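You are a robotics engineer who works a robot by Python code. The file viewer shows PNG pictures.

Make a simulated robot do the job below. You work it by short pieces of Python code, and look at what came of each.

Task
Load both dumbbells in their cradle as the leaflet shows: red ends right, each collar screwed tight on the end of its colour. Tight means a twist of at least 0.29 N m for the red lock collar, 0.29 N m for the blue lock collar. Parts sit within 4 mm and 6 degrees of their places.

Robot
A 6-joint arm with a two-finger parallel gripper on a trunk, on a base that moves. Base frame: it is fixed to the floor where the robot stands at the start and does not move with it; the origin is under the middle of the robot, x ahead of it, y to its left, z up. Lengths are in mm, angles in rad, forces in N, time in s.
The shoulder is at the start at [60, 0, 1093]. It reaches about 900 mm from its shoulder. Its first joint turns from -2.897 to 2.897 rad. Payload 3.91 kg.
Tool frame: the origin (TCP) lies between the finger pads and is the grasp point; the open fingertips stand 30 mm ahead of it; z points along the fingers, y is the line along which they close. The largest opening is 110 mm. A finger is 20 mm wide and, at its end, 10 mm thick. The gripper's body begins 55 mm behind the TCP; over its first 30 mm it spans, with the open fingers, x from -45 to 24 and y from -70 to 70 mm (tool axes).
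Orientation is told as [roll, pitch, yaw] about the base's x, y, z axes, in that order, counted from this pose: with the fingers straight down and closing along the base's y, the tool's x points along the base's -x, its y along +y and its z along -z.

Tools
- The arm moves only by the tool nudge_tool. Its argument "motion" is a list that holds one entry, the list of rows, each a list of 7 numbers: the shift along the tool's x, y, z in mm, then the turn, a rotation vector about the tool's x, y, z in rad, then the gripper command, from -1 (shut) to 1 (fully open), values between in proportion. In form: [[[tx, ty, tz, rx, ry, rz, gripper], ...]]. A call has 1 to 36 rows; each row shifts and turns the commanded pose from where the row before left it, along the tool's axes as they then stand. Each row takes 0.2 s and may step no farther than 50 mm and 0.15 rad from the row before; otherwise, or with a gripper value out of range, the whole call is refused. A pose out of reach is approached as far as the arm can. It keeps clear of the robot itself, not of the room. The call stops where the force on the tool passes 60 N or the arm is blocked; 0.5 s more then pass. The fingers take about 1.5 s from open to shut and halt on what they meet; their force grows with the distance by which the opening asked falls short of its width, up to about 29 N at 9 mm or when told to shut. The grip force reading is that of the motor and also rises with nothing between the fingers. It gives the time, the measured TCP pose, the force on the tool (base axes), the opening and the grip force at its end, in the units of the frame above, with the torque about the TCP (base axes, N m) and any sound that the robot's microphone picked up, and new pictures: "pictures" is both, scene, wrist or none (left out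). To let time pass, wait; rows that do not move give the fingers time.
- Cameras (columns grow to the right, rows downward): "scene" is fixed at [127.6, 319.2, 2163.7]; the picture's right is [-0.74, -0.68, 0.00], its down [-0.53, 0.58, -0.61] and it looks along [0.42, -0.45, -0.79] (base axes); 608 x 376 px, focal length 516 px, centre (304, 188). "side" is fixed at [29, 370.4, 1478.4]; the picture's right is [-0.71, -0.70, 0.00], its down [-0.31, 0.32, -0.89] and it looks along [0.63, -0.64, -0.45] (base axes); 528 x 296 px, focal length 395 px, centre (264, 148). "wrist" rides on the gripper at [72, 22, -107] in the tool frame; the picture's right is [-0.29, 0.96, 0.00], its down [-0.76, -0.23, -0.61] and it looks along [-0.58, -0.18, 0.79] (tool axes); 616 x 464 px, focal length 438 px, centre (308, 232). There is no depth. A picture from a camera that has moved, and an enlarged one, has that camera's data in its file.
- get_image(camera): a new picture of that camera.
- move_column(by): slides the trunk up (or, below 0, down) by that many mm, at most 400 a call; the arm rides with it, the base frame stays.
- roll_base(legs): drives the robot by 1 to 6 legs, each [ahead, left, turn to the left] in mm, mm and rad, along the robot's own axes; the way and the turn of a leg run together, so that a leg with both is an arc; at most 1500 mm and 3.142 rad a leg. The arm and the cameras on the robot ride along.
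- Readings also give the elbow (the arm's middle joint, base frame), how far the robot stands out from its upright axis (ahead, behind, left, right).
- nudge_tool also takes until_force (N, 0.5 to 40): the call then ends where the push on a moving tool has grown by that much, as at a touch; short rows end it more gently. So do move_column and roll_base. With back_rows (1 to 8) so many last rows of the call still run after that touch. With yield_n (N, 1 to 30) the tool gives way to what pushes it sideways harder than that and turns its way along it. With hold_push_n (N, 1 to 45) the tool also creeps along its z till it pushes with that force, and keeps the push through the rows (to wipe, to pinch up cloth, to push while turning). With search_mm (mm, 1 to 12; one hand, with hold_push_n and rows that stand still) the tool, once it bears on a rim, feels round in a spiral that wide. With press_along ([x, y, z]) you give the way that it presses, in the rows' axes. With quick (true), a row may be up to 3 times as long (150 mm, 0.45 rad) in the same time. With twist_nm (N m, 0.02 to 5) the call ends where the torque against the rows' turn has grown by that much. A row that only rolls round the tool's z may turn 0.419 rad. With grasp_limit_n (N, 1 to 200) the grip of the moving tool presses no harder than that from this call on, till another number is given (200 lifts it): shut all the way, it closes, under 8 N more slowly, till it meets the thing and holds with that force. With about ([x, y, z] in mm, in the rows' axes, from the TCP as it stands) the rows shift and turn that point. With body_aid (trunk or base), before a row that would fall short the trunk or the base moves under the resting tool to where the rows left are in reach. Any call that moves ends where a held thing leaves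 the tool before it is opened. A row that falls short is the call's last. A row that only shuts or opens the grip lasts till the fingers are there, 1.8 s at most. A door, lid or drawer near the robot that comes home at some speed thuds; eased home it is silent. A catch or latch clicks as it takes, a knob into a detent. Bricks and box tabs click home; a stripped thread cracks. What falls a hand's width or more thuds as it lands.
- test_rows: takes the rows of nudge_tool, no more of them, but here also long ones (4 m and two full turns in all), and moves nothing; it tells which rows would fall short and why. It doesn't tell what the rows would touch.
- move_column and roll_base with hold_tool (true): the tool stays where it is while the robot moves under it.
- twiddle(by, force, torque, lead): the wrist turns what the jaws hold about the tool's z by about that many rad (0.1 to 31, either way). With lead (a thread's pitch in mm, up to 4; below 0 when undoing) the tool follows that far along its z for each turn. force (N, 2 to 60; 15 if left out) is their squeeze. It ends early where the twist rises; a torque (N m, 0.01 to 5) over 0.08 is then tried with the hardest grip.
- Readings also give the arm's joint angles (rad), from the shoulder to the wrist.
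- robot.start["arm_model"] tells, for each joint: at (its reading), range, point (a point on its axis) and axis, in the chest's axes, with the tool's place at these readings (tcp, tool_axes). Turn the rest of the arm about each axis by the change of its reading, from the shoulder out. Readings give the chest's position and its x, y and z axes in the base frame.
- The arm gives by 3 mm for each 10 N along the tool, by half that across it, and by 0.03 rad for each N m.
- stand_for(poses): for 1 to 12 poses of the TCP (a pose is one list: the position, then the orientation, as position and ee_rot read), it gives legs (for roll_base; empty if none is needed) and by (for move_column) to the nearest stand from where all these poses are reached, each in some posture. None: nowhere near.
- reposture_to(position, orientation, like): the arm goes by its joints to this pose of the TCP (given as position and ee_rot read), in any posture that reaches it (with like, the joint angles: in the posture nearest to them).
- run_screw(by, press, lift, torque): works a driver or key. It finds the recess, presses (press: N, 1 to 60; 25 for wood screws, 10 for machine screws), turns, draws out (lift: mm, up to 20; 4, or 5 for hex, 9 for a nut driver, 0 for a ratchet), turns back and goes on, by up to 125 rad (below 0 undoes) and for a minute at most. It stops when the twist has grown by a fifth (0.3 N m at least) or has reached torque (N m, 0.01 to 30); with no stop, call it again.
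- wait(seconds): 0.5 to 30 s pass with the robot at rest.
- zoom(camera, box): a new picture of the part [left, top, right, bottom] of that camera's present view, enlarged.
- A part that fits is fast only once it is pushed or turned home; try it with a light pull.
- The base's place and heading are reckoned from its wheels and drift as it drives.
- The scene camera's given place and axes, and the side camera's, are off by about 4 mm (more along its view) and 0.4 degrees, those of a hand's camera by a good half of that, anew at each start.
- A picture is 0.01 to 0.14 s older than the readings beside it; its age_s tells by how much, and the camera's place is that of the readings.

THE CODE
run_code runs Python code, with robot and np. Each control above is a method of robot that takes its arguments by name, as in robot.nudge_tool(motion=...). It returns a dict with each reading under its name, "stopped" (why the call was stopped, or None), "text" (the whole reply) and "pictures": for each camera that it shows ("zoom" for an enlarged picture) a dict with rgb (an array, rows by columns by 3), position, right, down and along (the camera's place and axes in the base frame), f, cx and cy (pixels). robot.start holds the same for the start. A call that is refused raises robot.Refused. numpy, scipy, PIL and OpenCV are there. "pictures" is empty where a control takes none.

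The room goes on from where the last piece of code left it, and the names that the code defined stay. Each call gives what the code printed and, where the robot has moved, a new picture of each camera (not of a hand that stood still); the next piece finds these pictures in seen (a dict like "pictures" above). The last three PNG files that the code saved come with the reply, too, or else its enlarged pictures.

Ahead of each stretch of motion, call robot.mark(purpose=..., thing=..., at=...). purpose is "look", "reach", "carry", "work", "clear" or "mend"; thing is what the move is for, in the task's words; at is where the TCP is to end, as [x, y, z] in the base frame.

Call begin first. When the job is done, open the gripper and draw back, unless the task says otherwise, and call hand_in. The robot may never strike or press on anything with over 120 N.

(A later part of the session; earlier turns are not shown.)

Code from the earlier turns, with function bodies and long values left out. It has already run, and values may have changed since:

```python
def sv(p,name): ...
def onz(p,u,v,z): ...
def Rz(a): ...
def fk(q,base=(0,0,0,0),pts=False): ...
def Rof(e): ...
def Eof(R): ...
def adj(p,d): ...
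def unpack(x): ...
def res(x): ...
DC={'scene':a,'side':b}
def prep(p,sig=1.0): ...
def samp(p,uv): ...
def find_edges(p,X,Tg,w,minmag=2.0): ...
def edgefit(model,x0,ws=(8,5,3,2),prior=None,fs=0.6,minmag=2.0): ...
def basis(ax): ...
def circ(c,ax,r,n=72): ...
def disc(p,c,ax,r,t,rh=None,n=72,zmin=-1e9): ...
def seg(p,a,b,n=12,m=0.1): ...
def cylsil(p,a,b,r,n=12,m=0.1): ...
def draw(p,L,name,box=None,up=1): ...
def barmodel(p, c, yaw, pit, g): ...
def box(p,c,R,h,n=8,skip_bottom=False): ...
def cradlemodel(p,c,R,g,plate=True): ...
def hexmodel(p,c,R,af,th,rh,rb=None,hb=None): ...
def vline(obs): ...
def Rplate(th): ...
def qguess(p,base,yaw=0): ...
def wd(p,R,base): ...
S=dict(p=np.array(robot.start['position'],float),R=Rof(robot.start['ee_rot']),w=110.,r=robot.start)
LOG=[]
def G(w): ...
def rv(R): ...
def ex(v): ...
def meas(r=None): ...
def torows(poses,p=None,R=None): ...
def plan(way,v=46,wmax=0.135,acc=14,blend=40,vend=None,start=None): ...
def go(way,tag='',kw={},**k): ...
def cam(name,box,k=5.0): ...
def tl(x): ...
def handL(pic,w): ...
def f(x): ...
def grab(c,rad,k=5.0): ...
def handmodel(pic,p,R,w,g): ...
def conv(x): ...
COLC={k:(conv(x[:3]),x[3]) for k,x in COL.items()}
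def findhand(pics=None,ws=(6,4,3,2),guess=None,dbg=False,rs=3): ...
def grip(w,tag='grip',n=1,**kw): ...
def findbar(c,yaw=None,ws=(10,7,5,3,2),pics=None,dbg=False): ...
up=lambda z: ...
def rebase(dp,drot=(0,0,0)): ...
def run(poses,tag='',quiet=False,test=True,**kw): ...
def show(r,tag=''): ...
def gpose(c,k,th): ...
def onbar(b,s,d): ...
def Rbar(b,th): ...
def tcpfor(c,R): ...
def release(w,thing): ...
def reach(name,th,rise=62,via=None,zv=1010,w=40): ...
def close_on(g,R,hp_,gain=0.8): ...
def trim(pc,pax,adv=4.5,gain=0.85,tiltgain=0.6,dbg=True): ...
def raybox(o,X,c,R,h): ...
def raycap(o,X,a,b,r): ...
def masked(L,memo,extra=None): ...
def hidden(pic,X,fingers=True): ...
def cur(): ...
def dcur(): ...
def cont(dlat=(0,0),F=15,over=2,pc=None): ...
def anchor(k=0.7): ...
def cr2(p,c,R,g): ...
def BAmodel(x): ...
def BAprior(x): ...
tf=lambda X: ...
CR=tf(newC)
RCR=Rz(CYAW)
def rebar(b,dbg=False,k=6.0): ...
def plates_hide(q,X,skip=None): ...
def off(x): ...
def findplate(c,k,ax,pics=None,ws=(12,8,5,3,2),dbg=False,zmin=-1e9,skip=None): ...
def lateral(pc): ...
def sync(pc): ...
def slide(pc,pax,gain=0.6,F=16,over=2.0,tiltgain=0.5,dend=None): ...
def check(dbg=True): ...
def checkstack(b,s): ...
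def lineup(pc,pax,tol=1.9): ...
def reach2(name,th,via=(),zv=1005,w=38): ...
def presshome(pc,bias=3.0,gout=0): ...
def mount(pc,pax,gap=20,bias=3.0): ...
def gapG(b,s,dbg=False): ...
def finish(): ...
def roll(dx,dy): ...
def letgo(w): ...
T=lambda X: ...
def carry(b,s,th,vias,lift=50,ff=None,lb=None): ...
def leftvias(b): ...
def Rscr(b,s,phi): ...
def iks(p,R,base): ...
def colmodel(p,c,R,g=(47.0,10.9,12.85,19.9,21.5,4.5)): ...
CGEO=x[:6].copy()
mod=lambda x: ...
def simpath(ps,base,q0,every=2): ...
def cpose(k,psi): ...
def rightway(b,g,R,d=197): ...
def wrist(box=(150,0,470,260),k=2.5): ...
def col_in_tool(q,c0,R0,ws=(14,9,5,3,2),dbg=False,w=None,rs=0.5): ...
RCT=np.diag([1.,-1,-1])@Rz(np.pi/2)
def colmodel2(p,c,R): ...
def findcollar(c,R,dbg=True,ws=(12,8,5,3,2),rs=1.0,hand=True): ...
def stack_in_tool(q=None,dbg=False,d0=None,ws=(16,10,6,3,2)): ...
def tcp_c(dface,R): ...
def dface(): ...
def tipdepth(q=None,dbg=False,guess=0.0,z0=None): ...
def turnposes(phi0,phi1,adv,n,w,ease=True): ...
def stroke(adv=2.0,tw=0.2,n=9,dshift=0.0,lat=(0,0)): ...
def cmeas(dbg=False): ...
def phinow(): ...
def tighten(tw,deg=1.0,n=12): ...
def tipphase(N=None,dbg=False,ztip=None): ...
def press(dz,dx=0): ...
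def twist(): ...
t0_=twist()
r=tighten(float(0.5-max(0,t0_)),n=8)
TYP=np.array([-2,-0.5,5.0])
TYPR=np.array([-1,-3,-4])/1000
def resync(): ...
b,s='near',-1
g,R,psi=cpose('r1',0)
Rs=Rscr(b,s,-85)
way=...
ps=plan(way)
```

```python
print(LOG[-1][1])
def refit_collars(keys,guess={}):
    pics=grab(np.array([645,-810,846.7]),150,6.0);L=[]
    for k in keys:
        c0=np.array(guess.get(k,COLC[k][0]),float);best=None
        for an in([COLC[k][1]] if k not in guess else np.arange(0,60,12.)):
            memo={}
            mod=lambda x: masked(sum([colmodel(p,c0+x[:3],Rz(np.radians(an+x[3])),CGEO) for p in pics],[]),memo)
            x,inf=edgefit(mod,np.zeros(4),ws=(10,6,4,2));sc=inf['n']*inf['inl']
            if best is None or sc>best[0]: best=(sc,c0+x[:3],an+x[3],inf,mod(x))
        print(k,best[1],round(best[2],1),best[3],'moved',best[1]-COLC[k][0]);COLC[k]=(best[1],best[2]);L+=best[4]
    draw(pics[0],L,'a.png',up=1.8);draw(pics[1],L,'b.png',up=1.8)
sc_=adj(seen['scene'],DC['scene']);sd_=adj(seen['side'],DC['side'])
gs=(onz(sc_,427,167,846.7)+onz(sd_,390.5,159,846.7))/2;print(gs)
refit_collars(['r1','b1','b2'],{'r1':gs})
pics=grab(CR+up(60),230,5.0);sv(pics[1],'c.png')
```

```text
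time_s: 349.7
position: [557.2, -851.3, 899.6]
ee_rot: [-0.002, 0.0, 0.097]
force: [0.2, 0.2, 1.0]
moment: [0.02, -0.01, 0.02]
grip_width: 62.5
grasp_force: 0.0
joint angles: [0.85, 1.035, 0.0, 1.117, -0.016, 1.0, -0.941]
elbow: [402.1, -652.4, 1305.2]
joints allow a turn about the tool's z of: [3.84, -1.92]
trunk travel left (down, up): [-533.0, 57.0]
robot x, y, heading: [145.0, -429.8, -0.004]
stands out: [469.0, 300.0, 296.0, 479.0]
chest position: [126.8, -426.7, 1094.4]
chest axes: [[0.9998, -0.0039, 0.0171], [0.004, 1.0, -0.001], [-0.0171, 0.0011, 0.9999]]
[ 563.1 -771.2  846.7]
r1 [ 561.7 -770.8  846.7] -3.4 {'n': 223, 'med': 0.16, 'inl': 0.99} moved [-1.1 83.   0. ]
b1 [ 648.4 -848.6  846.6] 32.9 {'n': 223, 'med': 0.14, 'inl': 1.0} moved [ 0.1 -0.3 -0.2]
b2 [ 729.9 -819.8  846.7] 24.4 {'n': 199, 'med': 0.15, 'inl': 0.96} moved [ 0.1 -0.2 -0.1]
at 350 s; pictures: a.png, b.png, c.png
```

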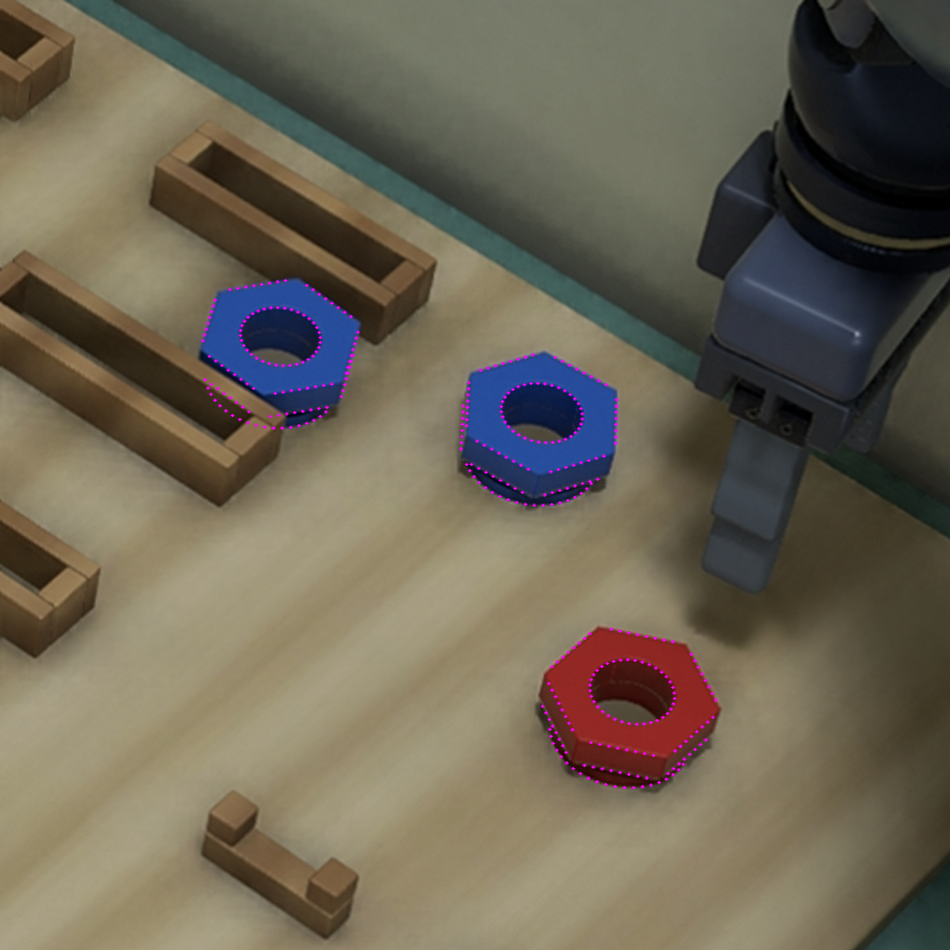

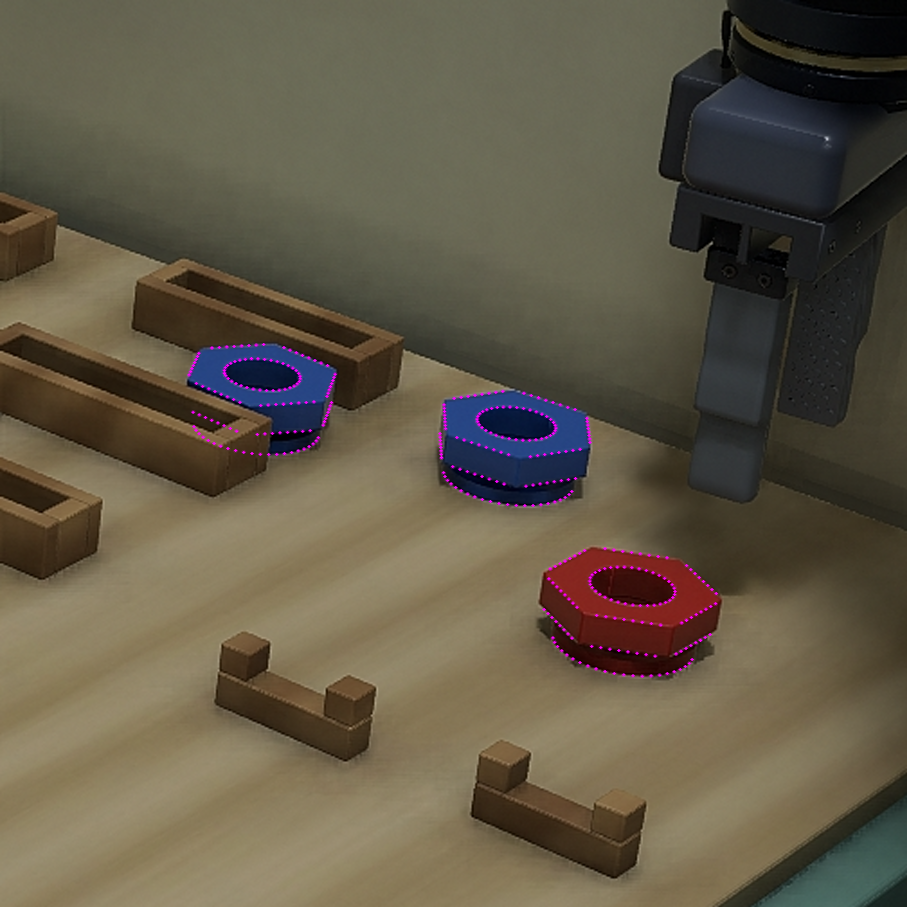

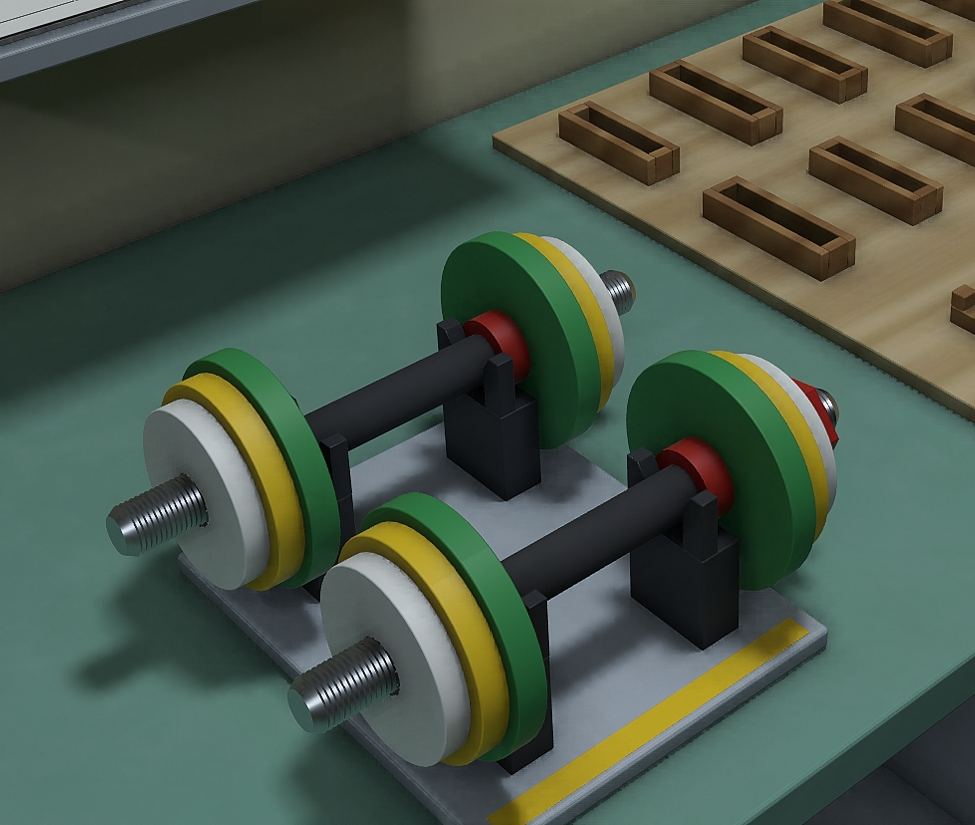

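```python
import inspect
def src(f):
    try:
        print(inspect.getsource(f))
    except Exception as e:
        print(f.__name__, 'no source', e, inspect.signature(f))
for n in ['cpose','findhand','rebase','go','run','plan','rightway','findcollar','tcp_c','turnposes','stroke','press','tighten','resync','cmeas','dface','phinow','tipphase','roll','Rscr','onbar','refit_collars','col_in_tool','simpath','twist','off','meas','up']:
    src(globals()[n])
print(S['p'],S['w'],COLC)
```

```text
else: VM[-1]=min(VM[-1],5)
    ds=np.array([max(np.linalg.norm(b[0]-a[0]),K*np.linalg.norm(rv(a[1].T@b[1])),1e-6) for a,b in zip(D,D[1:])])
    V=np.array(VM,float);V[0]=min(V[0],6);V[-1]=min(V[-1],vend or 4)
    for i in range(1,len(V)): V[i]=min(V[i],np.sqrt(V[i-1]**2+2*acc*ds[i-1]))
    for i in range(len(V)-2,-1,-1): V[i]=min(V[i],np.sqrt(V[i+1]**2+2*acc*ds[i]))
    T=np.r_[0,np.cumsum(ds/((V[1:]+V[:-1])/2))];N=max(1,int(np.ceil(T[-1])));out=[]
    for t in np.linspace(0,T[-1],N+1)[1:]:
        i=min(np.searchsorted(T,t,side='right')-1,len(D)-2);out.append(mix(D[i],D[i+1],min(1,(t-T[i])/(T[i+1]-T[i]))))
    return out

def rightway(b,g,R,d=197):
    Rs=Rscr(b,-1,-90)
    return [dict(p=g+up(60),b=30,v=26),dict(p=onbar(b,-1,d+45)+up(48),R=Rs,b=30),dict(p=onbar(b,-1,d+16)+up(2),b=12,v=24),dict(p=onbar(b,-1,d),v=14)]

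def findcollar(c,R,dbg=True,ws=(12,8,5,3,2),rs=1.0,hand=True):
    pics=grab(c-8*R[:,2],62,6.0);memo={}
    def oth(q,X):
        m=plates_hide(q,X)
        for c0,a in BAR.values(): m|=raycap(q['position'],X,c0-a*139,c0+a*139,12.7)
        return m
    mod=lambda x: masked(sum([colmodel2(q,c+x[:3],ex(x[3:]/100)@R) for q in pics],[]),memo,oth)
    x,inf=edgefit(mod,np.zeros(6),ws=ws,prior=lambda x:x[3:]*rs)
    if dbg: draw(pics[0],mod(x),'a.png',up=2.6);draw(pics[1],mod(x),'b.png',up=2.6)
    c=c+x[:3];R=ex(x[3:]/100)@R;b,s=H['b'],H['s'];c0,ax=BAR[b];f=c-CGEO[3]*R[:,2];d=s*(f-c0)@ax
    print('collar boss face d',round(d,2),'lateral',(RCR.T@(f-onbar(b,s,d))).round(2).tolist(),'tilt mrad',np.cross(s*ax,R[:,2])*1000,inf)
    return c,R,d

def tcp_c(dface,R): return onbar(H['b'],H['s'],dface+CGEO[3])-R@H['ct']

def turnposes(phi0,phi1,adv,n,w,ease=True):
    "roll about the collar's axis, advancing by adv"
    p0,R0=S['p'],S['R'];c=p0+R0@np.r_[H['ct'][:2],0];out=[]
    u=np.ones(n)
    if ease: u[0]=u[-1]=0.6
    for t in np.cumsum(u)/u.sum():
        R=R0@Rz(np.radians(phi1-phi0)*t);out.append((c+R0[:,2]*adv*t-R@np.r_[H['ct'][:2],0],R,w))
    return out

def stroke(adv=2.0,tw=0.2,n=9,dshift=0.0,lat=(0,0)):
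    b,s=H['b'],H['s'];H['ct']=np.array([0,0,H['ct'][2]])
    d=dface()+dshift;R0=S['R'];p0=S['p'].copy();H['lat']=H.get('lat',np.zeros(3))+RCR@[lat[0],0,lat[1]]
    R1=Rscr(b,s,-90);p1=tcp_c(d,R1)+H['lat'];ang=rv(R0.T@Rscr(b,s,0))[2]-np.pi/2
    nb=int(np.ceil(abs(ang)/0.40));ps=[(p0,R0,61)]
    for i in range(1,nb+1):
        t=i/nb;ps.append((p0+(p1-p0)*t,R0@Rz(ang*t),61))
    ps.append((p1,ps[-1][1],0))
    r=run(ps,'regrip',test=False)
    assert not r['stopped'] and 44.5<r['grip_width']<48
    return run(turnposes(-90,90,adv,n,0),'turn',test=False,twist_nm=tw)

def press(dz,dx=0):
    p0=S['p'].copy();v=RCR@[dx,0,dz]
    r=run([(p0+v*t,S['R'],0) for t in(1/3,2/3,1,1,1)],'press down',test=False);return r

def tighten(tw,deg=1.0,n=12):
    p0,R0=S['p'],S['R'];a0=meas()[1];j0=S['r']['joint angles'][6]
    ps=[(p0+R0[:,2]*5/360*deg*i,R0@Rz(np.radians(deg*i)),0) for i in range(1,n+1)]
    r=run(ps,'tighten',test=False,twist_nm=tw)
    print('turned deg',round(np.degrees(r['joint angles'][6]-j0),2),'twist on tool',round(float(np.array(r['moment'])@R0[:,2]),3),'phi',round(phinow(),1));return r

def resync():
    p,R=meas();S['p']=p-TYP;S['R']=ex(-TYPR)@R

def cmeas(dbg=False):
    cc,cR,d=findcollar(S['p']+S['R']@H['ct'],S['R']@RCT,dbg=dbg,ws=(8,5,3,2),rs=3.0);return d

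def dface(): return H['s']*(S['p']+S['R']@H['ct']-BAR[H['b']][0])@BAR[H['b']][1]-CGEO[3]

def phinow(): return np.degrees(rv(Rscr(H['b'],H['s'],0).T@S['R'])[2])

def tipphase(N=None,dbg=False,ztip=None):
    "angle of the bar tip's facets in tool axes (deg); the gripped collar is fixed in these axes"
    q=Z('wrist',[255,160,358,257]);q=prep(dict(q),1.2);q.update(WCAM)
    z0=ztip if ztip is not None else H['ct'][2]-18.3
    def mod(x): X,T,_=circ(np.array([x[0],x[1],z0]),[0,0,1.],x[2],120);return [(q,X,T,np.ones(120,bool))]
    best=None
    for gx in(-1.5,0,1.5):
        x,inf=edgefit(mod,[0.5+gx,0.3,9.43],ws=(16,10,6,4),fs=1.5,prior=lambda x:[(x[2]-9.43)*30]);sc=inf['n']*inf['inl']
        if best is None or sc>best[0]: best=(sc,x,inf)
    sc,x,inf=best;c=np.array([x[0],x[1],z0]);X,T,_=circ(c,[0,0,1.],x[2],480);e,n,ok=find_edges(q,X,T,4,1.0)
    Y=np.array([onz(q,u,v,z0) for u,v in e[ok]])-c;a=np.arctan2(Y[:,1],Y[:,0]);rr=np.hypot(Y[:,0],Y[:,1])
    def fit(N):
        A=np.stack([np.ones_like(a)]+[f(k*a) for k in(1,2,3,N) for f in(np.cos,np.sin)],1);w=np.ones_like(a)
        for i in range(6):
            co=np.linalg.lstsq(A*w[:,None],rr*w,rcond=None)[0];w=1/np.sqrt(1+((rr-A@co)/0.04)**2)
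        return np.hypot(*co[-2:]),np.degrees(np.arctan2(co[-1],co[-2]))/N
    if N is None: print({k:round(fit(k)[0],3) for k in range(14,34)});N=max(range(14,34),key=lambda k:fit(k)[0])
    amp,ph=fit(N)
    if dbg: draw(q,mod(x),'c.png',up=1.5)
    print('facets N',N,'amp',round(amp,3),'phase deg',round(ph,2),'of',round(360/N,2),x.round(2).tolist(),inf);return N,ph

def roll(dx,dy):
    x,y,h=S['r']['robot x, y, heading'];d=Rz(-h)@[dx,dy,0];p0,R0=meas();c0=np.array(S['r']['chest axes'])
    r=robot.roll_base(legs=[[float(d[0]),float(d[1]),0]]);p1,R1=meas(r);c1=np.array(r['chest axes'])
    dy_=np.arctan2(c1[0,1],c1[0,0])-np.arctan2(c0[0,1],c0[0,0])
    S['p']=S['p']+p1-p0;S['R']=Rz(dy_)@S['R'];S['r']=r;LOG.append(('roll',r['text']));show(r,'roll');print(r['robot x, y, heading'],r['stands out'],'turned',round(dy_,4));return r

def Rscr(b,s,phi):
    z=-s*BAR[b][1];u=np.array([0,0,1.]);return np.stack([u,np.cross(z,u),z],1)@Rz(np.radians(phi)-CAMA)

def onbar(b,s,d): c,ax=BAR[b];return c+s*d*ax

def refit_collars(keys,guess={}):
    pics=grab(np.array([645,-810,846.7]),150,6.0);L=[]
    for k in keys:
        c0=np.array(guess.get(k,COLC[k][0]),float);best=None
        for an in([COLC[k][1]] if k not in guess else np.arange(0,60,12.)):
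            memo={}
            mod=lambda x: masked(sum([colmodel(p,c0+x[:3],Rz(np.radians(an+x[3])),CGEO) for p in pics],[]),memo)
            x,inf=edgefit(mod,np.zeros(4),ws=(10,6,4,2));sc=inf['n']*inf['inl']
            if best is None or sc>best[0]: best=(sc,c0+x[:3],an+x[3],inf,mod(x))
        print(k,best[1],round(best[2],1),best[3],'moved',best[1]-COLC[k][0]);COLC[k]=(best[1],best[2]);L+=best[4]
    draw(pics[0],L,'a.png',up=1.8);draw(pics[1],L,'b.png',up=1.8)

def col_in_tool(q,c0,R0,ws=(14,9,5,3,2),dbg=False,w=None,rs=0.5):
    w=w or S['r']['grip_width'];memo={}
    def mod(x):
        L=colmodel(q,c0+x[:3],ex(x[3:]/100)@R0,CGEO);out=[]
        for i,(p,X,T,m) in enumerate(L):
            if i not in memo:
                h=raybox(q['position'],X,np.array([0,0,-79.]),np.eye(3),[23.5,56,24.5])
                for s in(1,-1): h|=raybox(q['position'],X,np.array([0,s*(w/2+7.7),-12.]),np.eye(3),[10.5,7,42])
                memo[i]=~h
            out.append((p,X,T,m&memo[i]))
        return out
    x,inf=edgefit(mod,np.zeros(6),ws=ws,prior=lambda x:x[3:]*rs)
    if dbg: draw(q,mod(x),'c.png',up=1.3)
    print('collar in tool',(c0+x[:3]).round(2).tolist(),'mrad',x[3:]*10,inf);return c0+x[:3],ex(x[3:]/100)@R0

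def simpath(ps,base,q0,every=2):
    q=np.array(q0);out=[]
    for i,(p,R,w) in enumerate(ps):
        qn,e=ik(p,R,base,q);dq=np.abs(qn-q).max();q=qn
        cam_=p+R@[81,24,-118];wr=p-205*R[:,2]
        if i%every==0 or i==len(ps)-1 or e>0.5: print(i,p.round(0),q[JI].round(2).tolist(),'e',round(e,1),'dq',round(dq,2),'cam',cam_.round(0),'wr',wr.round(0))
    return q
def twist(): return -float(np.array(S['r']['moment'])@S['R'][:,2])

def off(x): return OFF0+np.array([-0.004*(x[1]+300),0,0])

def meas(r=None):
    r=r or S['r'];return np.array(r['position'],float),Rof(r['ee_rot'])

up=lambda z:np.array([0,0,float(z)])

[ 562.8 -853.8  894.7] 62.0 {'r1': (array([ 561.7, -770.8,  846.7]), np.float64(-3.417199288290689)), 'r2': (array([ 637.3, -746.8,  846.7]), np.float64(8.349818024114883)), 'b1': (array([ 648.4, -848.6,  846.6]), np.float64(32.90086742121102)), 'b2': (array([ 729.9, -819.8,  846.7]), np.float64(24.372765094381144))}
at 350 s; pictures: none, as the robot has not moved
```

```python
from PIL import Image
for c,f in (('scene','a.png'),('side','b.png'),('wrist','c.png')):
    r=robot.get_image(camera=c)
    im=Image.fromarray(np.array(r['pictures'][c]['rgb']).astype('uint8'));im.resize((im.width*2,im.height*2),Image.LANCZOS).save(f)
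```

```text
at 350 s; pictures: a.png, b.png, c.png
```

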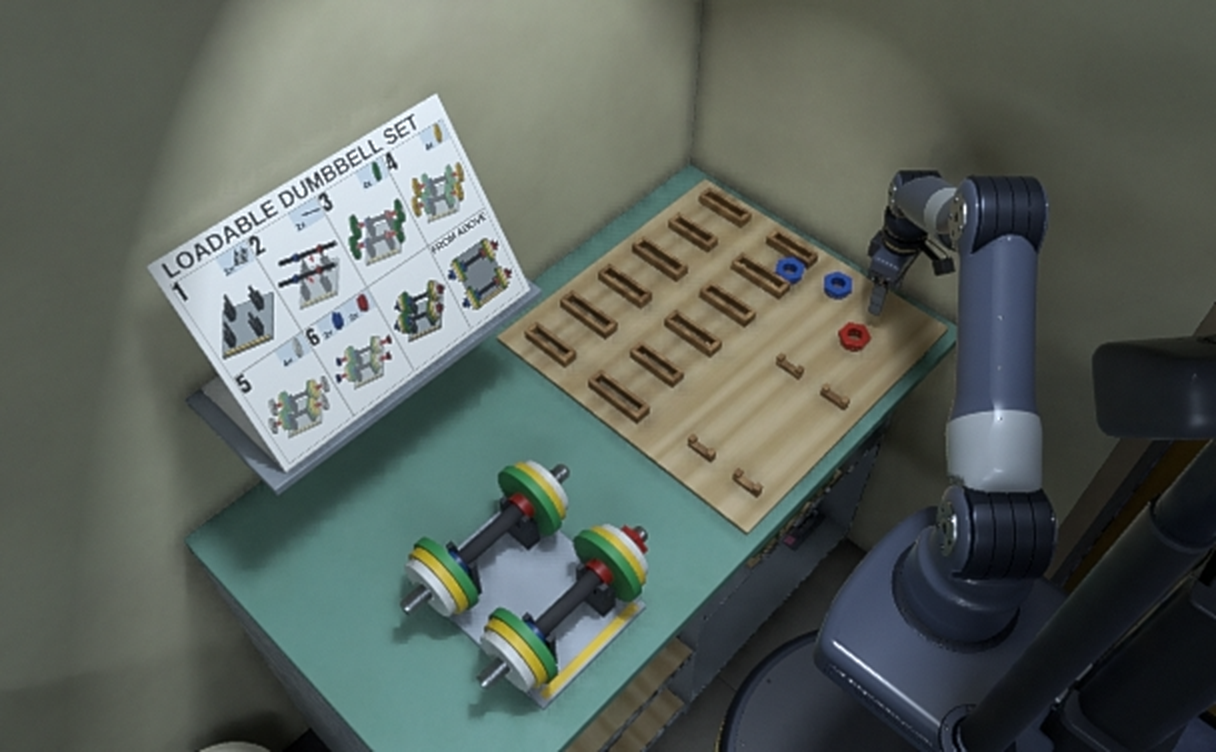

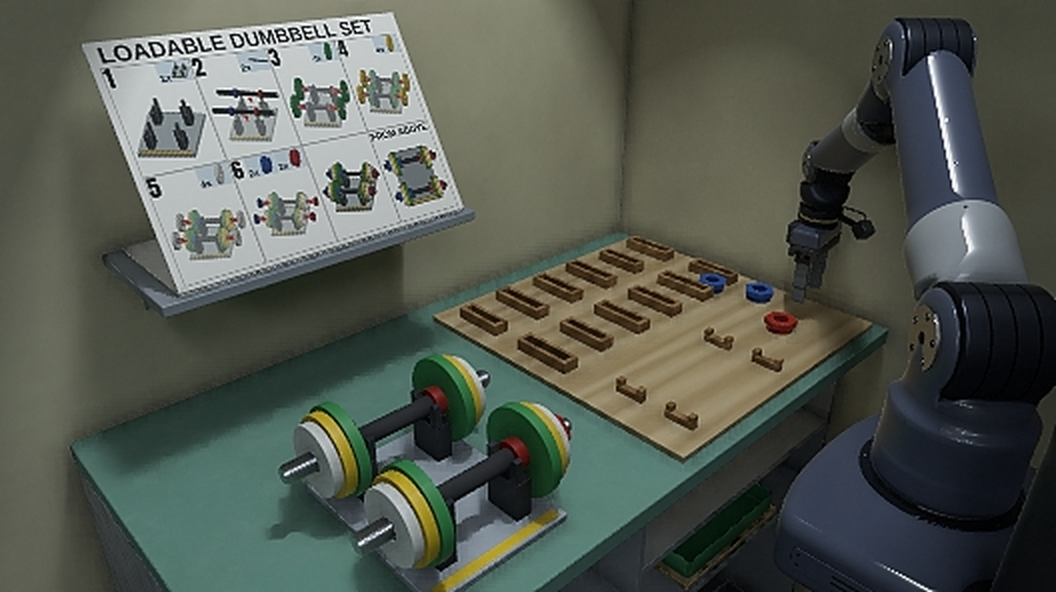

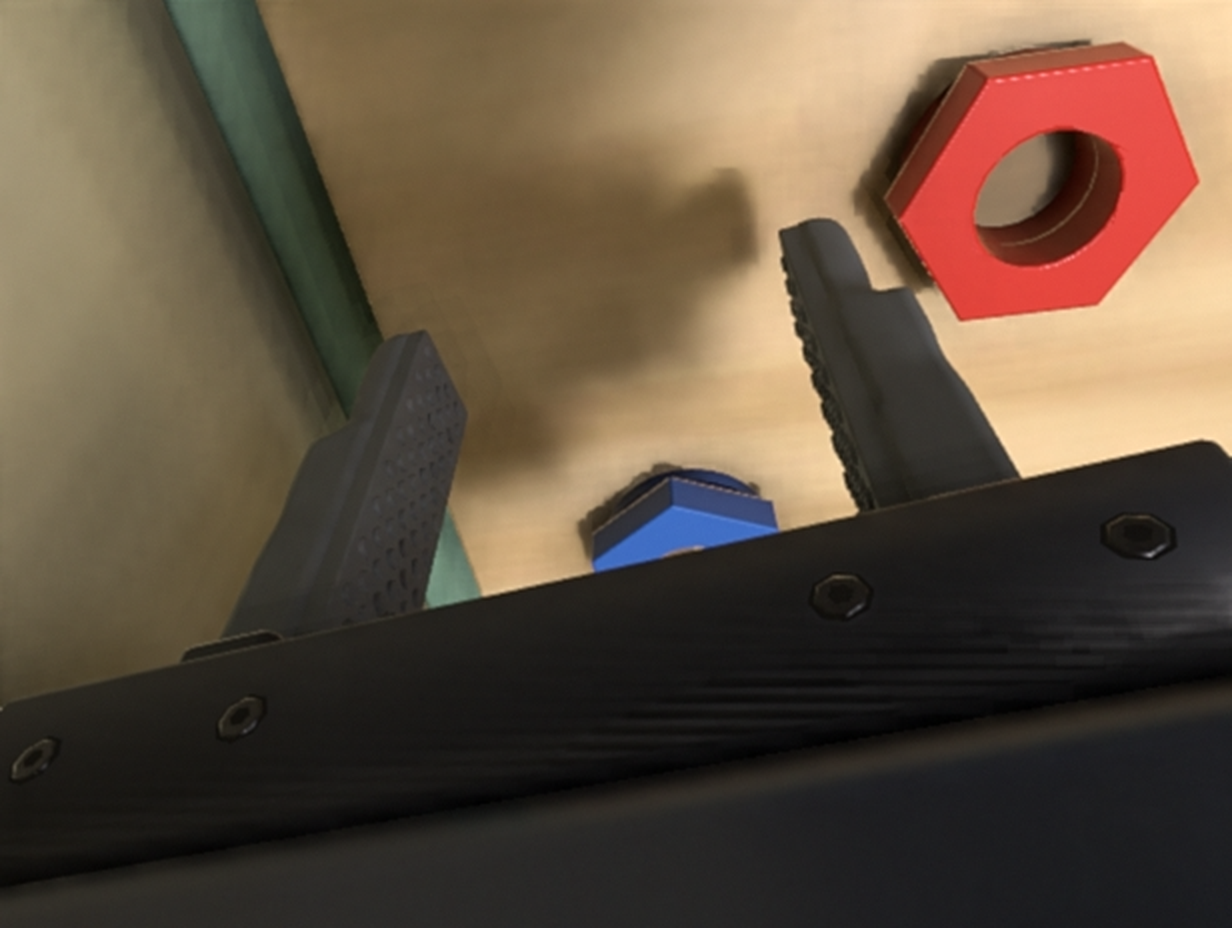

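```python
refit_collars(['r1','b1','b2'])
q0=np.array(S['r']['joint angles']);base=S['r']['robot x, y, heading']
for want in(-33,27):
    g,R,psi=cpose('r1',want);print('psi',psi,g)
    ps=plan([dict(p=g+up(34),R=R,w=62,v=26)]);print(len(ps))
    q=simpath(ps,base,q0,every=10)
    ps=plan(rightway('far',g,R,d=194),start=(g,R,0));print(len(ps))
    q=simpath(ps,base,q,every=3)
```

```text
r1 [ 561.7 -770.8  846.8] -3.6 {'n': 227, 'med': 0.18, 'inl': 0.99} moved [-0.  0.  0.]
b1 [ 648.4 -848.6  846.6] 32.8 {'n': 222, 'med': 0.14, 'inl': 1.0} moved [-0. -0. -0.]
b2 [ 729.9 -819.8  846.7] 24.2 {'n': 204, 'med': 0.16, 'inl': 0.95} moved [-0. -0. -0.]
psi -33.564466348900844 [ 561.7 -770.8  860.8]
11
Traceback (most recent call last):
  File "code72", line 23, in simpath
    qn,e=ik(p,R,base,q);dq=np.abs(qn-q).max();q=qn
         ~~^^^^^^^^^^^^
  File "code7", line 55, in ik
    s=least_squares(f,x0,bounds=(RNG[JI,0],RNG[JI,1]))
  File "code7", line 52, in f
    q=np.zeros(7);q[JI]=x;a,b=fk(q,base)
                              ~~^^^^^^^^
  File "code7", line 47, in fk
    B=Rz(base[2]);o=np.array([base[0],base[1],base[3]])
                                              ~~~~^^^
IndexError: list index out of range
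at 350 s; pictures: a.png, b.png
```

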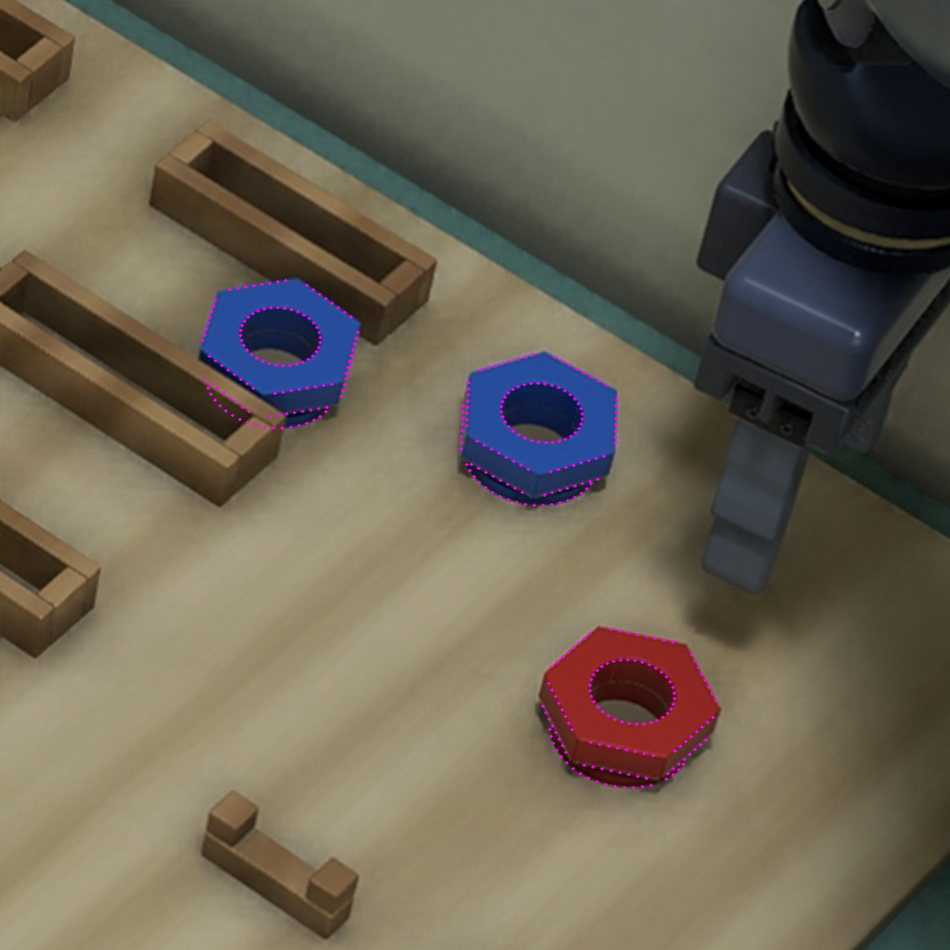

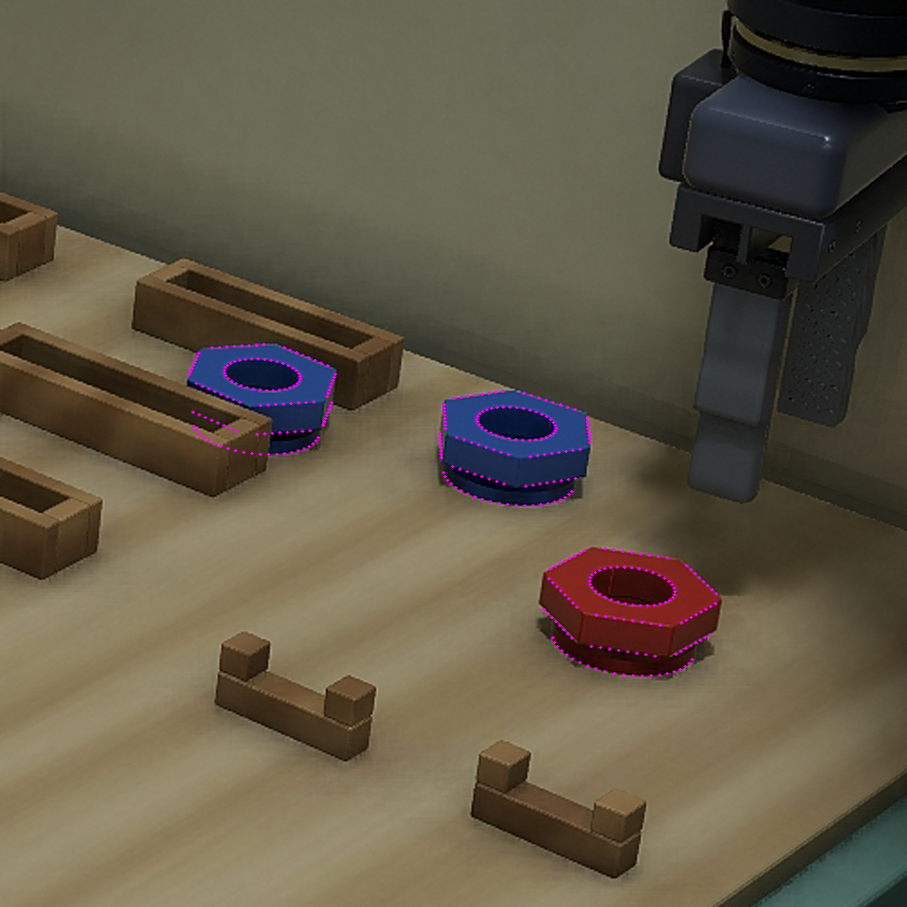

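```python
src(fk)
def basenow():
    x,y,h=S['r']['robot x, y, heading'];return [x,y,h,S['r']['chest position'][2]]
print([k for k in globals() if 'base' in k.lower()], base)
q0=np.array(S['r']['joint angles'])
print(fk(q0,basenow())[0], meas()[0])
```

```text
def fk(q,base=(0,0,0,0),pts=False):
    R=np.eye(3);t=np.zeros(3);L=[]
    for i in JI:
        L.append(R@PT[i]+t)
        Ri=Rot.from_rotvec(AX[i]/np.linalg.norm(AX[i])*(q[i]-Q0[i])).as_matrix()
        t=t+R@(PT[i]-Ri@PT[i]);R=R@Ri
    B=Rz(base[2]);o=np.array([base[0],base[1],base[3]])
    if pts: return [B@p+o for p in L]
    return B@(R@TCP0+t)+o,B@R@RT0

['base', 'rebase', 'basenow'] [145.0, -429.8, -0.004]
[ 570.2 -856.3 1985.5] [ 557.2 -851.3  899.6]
at 350 s; pictures: none, as the robot has not moved
```

```python
def basenow():
    x,y,h=S['r']['robot x, y, heading'];return [x,y,h,0]
base=basenow()
for want in(-33,27):
    g,R,psi=cpose('r1',want);print('psi',psi,g)
    ps=plan([dict(p=g+up(34),R=R,w=62,v=26)]);print(len(ps))
    q=simpath(ps,base,q0,every=10)
    ps=plan(rightway('far',g,R,d=194),start=(g,R,0));print(len(ps))
    q=simpath(ps,base,q,every=3)
```

```text
psi -33.564466348900844 [ 561.7 -770.8  860.8]
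11
0 [ 563. -850.  895.] [0.86, 1.0, 1.17, -0.0, 0.97, -0.93] e 0.0 dq 0.06 cam [ 480. -831. 1013.] wr [ 563. -850. 1100.]
10 [ 562. -771.  895.] [0.75, 0.89, 1.42, -0.0, 0.83, -0.18] e 0.0 dq 0.03 cam [ 507. -706. 1013.] wr [ 562. -771. 1100.]
19
0 [ 562. -771.  873.] [0.75, 0.93, 1.42, -0.0, 0.79, -0.18] e 0.0 dq 0.04 cam [ 507. -706.  991.] wr [ 562. -771. 1078.]
3 [ 579. -719.  924.] [0.73, 0.82, 1.46, 0.22, 0.94, -0.36] e 0.0 dq 0.14 cam [ 511. -679. 1046.] wr [ 564. -754. 1125.]
6 [ 612. -618.  930.] [0.65, 0.84, 1.5, 0.6, 1.08, -0.68] e 0.0 dq 0.12 cam [ 523. -630. 1044.] wr [ 578. -720. 1104.]
9 [ 646. -516.  936.] [0.54, 0.93, 1.51, 0.92, 1.26, -0.93] e 0.0 dq 0.1 cam [ 546. -577. 1022.] wr [ 607. -674. 1061.]
12 [ 680. -415.  942.] [0.37, 1.08, 1.43, 1.2, 1.47, -1.13] e 0.0 dq 0.09 cam [ 582. -512.  986.] wr [ 653. -609. 1003.]
15 [ 709. -319.  934.] [0.18, 1.28, 1.26, 1.43, 1.66, -1.26] e 0.0 dq 0.07 cam [ 622. -435.  934.] wr [ 705. -524.  935.]
18 [ 710. -281.  899.] [0.1, 1.36, 1.22, 1.49, 1.62, -1.3] e 0.0 dq 0.02 cam [ 623. -398.  899.] wr [ 706. -486.  899.]
psi 26.435533651099156 [ 561.7 -770.8  860.8]
7
0 [ 563. -847.  895.] [0.85, 1.0, 1.18, -0.0, 0.96, -0.99] e 0.0 dq 0.07 cam [ 479. -833. 1013.] wr [ 563. -847. 1100.]
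6 [ 562. -771.  895.] [0.75, 0.89, 1.42, -0.0, 0.83, -1.23] e 0.0 dq 0.02 cam [ 478. -785. 1013.] wr [ 562. -771. 1100.]
18
0 [ 562. -771.  873.] [0.75, 0.93, 1.42, -0.0, 0.79, -1.23] e 0.0 dq 0.04 cam [ 478. -785.  991.] wr [ 562. -771. 1078.]
3 [ 580. -716.  924.] [0.7, 0.85, 1.4, 0.16, 1.04, -1.25] e 0.0 dq 0.1 cam [ 498. -752. 1038.] wr [ 582. -755. 1125.]
6 [ 617. -605.  931.] [0.6, 0.91, 1.37, 0.48, 1.28, -1.24] e 0.0 dq 0.11 cam [ 536. -679. 1026.] wr [ 622. -718. 1102.]
9 [ 653. -495.  937.] [0.47, 1.01, 1.35, 0.82, 1.45, -1.24] e 0.0 dq 0.12 cam [ 572. -597. 1000.] wr [ 658. -664. 1052.]
12 [ 690. -384.  944.] [0.3, 1.16, 1.31, 1.21, 1.6, -1.24] e 0.0 dq 0.13 cam [ 605. -500.  966.] wr [ 690. -585.  985.]
15 [ 710. -305.  913.] [0.15, 1.33, 1.23, 1.46, 1.65, -1.29] e 0.0 dq 0.05 cam [ 623. -421.  913.] wr [ 706. -509.  913.]
17 [ 710. -281.  899.] [0.1, 1.36, 1.22, 1.49, 1.62, -1.3] e 0.0 dq 0.02 cam [ 623. -398.  899.] wr [ 706. -486.  899.]
at 350 s; pictures: none, as the robot has not moved
```

```python
g,R,psi=cpose('r1',27)
robot.mark(purpose='reach',thing='red lock collar',at=[float(v) for v in g])
go([dict(p=g+up(34),R=R,w=62,v=26)],'over r1')
hp_,hR=findhand(ws=(10,7,4,3,2))
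refit_collars(['r1','b1','b2'])
```

```text
over r1 t 351.8 aim [ 561.7 -770.8  894.8] read-aim [-4.1 -0.1  5.5] mrad [ 3. -5. -2.] F [0.1, -0.8, 0.6] M [-0.01, 0.01, -0.04] w 62.5 0.2 | stop: None | []
hand - aim [2.73, -0.81, 0.14] mrad [2.  0.3 5.9] {'n': 105, 'med': 0.32, 'inl': 0.92}
r1 [ 561.8 -765.5  847.1] -1.9 {'n': 169, 'med': 0.31, 'inl': 0.93} moved [0.1 5.3 0.3]
b1 [ 648.3 -848.4  846.8] 33.0 {'n': 180, 'med': 0.16, 'inl': 0.99} moved [-0.1  0.2  0.2]
b2 [ 729.9 -819.7  846.7] 24.3 {'n': 198, 'med': 0.16, 'inl': 0.96} moved [-0.  0.  0.]
at 352 s; pictures: scene, wrist, side, a.png, b.png
```

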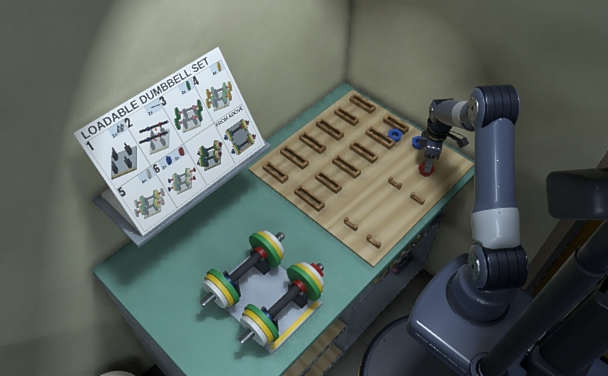

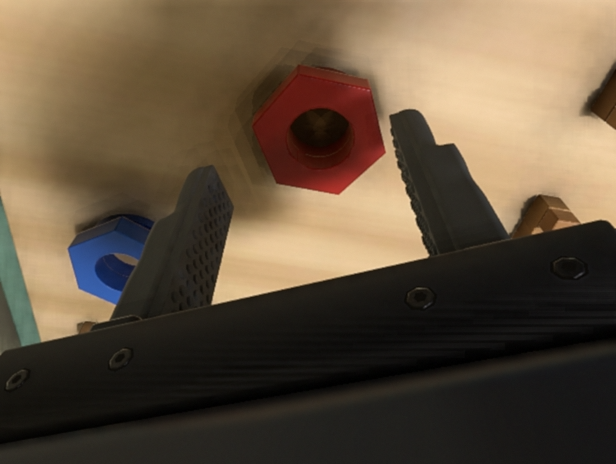

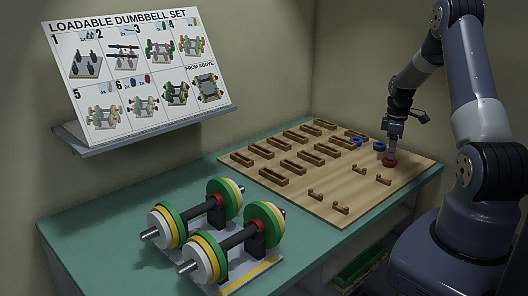

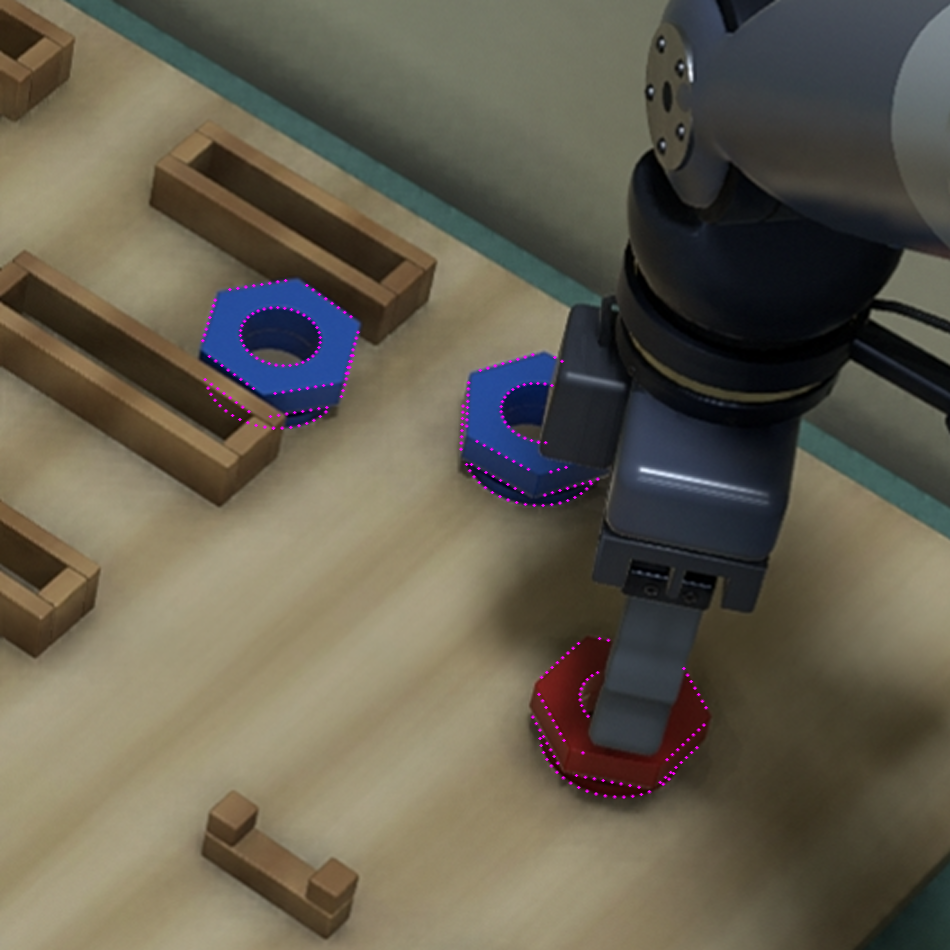

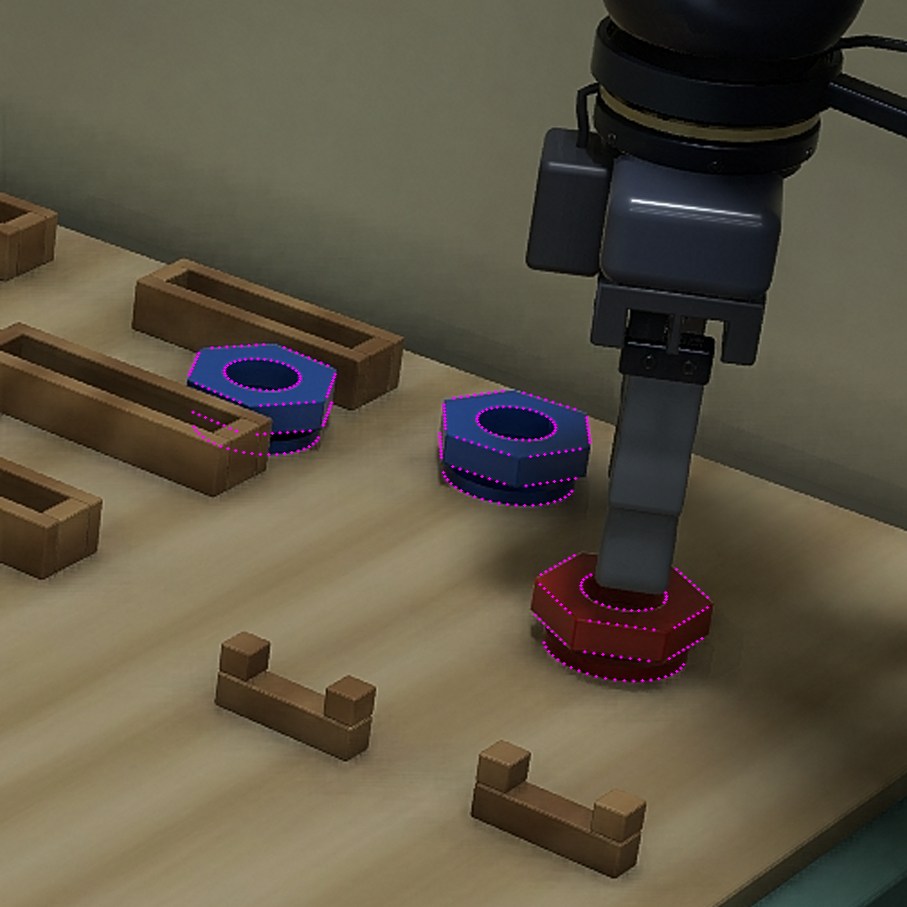

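```python
q=wrist()
c_exp=hR.T@(COLC['r1'][0]-hp_);print('expected in tool',c_exp)
ct,Rt=col_in_tool(q,c_exp,RCT,dbg=True)
print('world',hp_+hR@ct, 'yaw rel',np.degrees(rv(RCT.T@Rt)))
refit_collars(['r1'])
print(LOG[-1][1][:600])
```

```text
expected in tool [-0.3  6.6 47.9]
collar in tool [-0.73, 5.73, 48.35] mrad [ -1.8   2.6 -19.4] {'n': 94, 'med': 0.18, 'inl': 0.96}
world [ 562.5 -766.1  846.6] yaw rel [-0.2  0.1  1.1]
r1 [ 561.7 -765.5  847. ] -2.2 {'n': 167, 'med': 0.3, 'inl': 0.94} moved [-0. -0. -0.]
time_s: 351.8
position: [557.6, -770.9, 900.3]
ee_rot: [0.0, -0.006, 0.459]
force: [0.1, -0.8, 0.6]
moment: [-0.01, 0.01, -0.04]
grip_width: 62.5
grasp_force: 0.2
joint angles: [0.744, 0.918, 0.0, 1.368, -0.01, 0.867, -1.201]
elbow: [403.3, -613.5, 1336.9]
joints allow a turn about the tool's z of: [4.189, -1.745]
trunk travel left (down, up): [-533.0, 57.0]
robot x, y, heading: [145.0, -429.8, -0.004]
stands out: [472.0, 300.0, 296.0, 401.0]
chest position: [126.9, -426.5, 1094.4]
chest axes: [[0.9998, -0.0039, 0.0171], [0.0039, 1.0, -0.0012], [-0.0171, 0.0013, 0.9999]]
at 352 s; pictures: c.png, a.png, b.png
```

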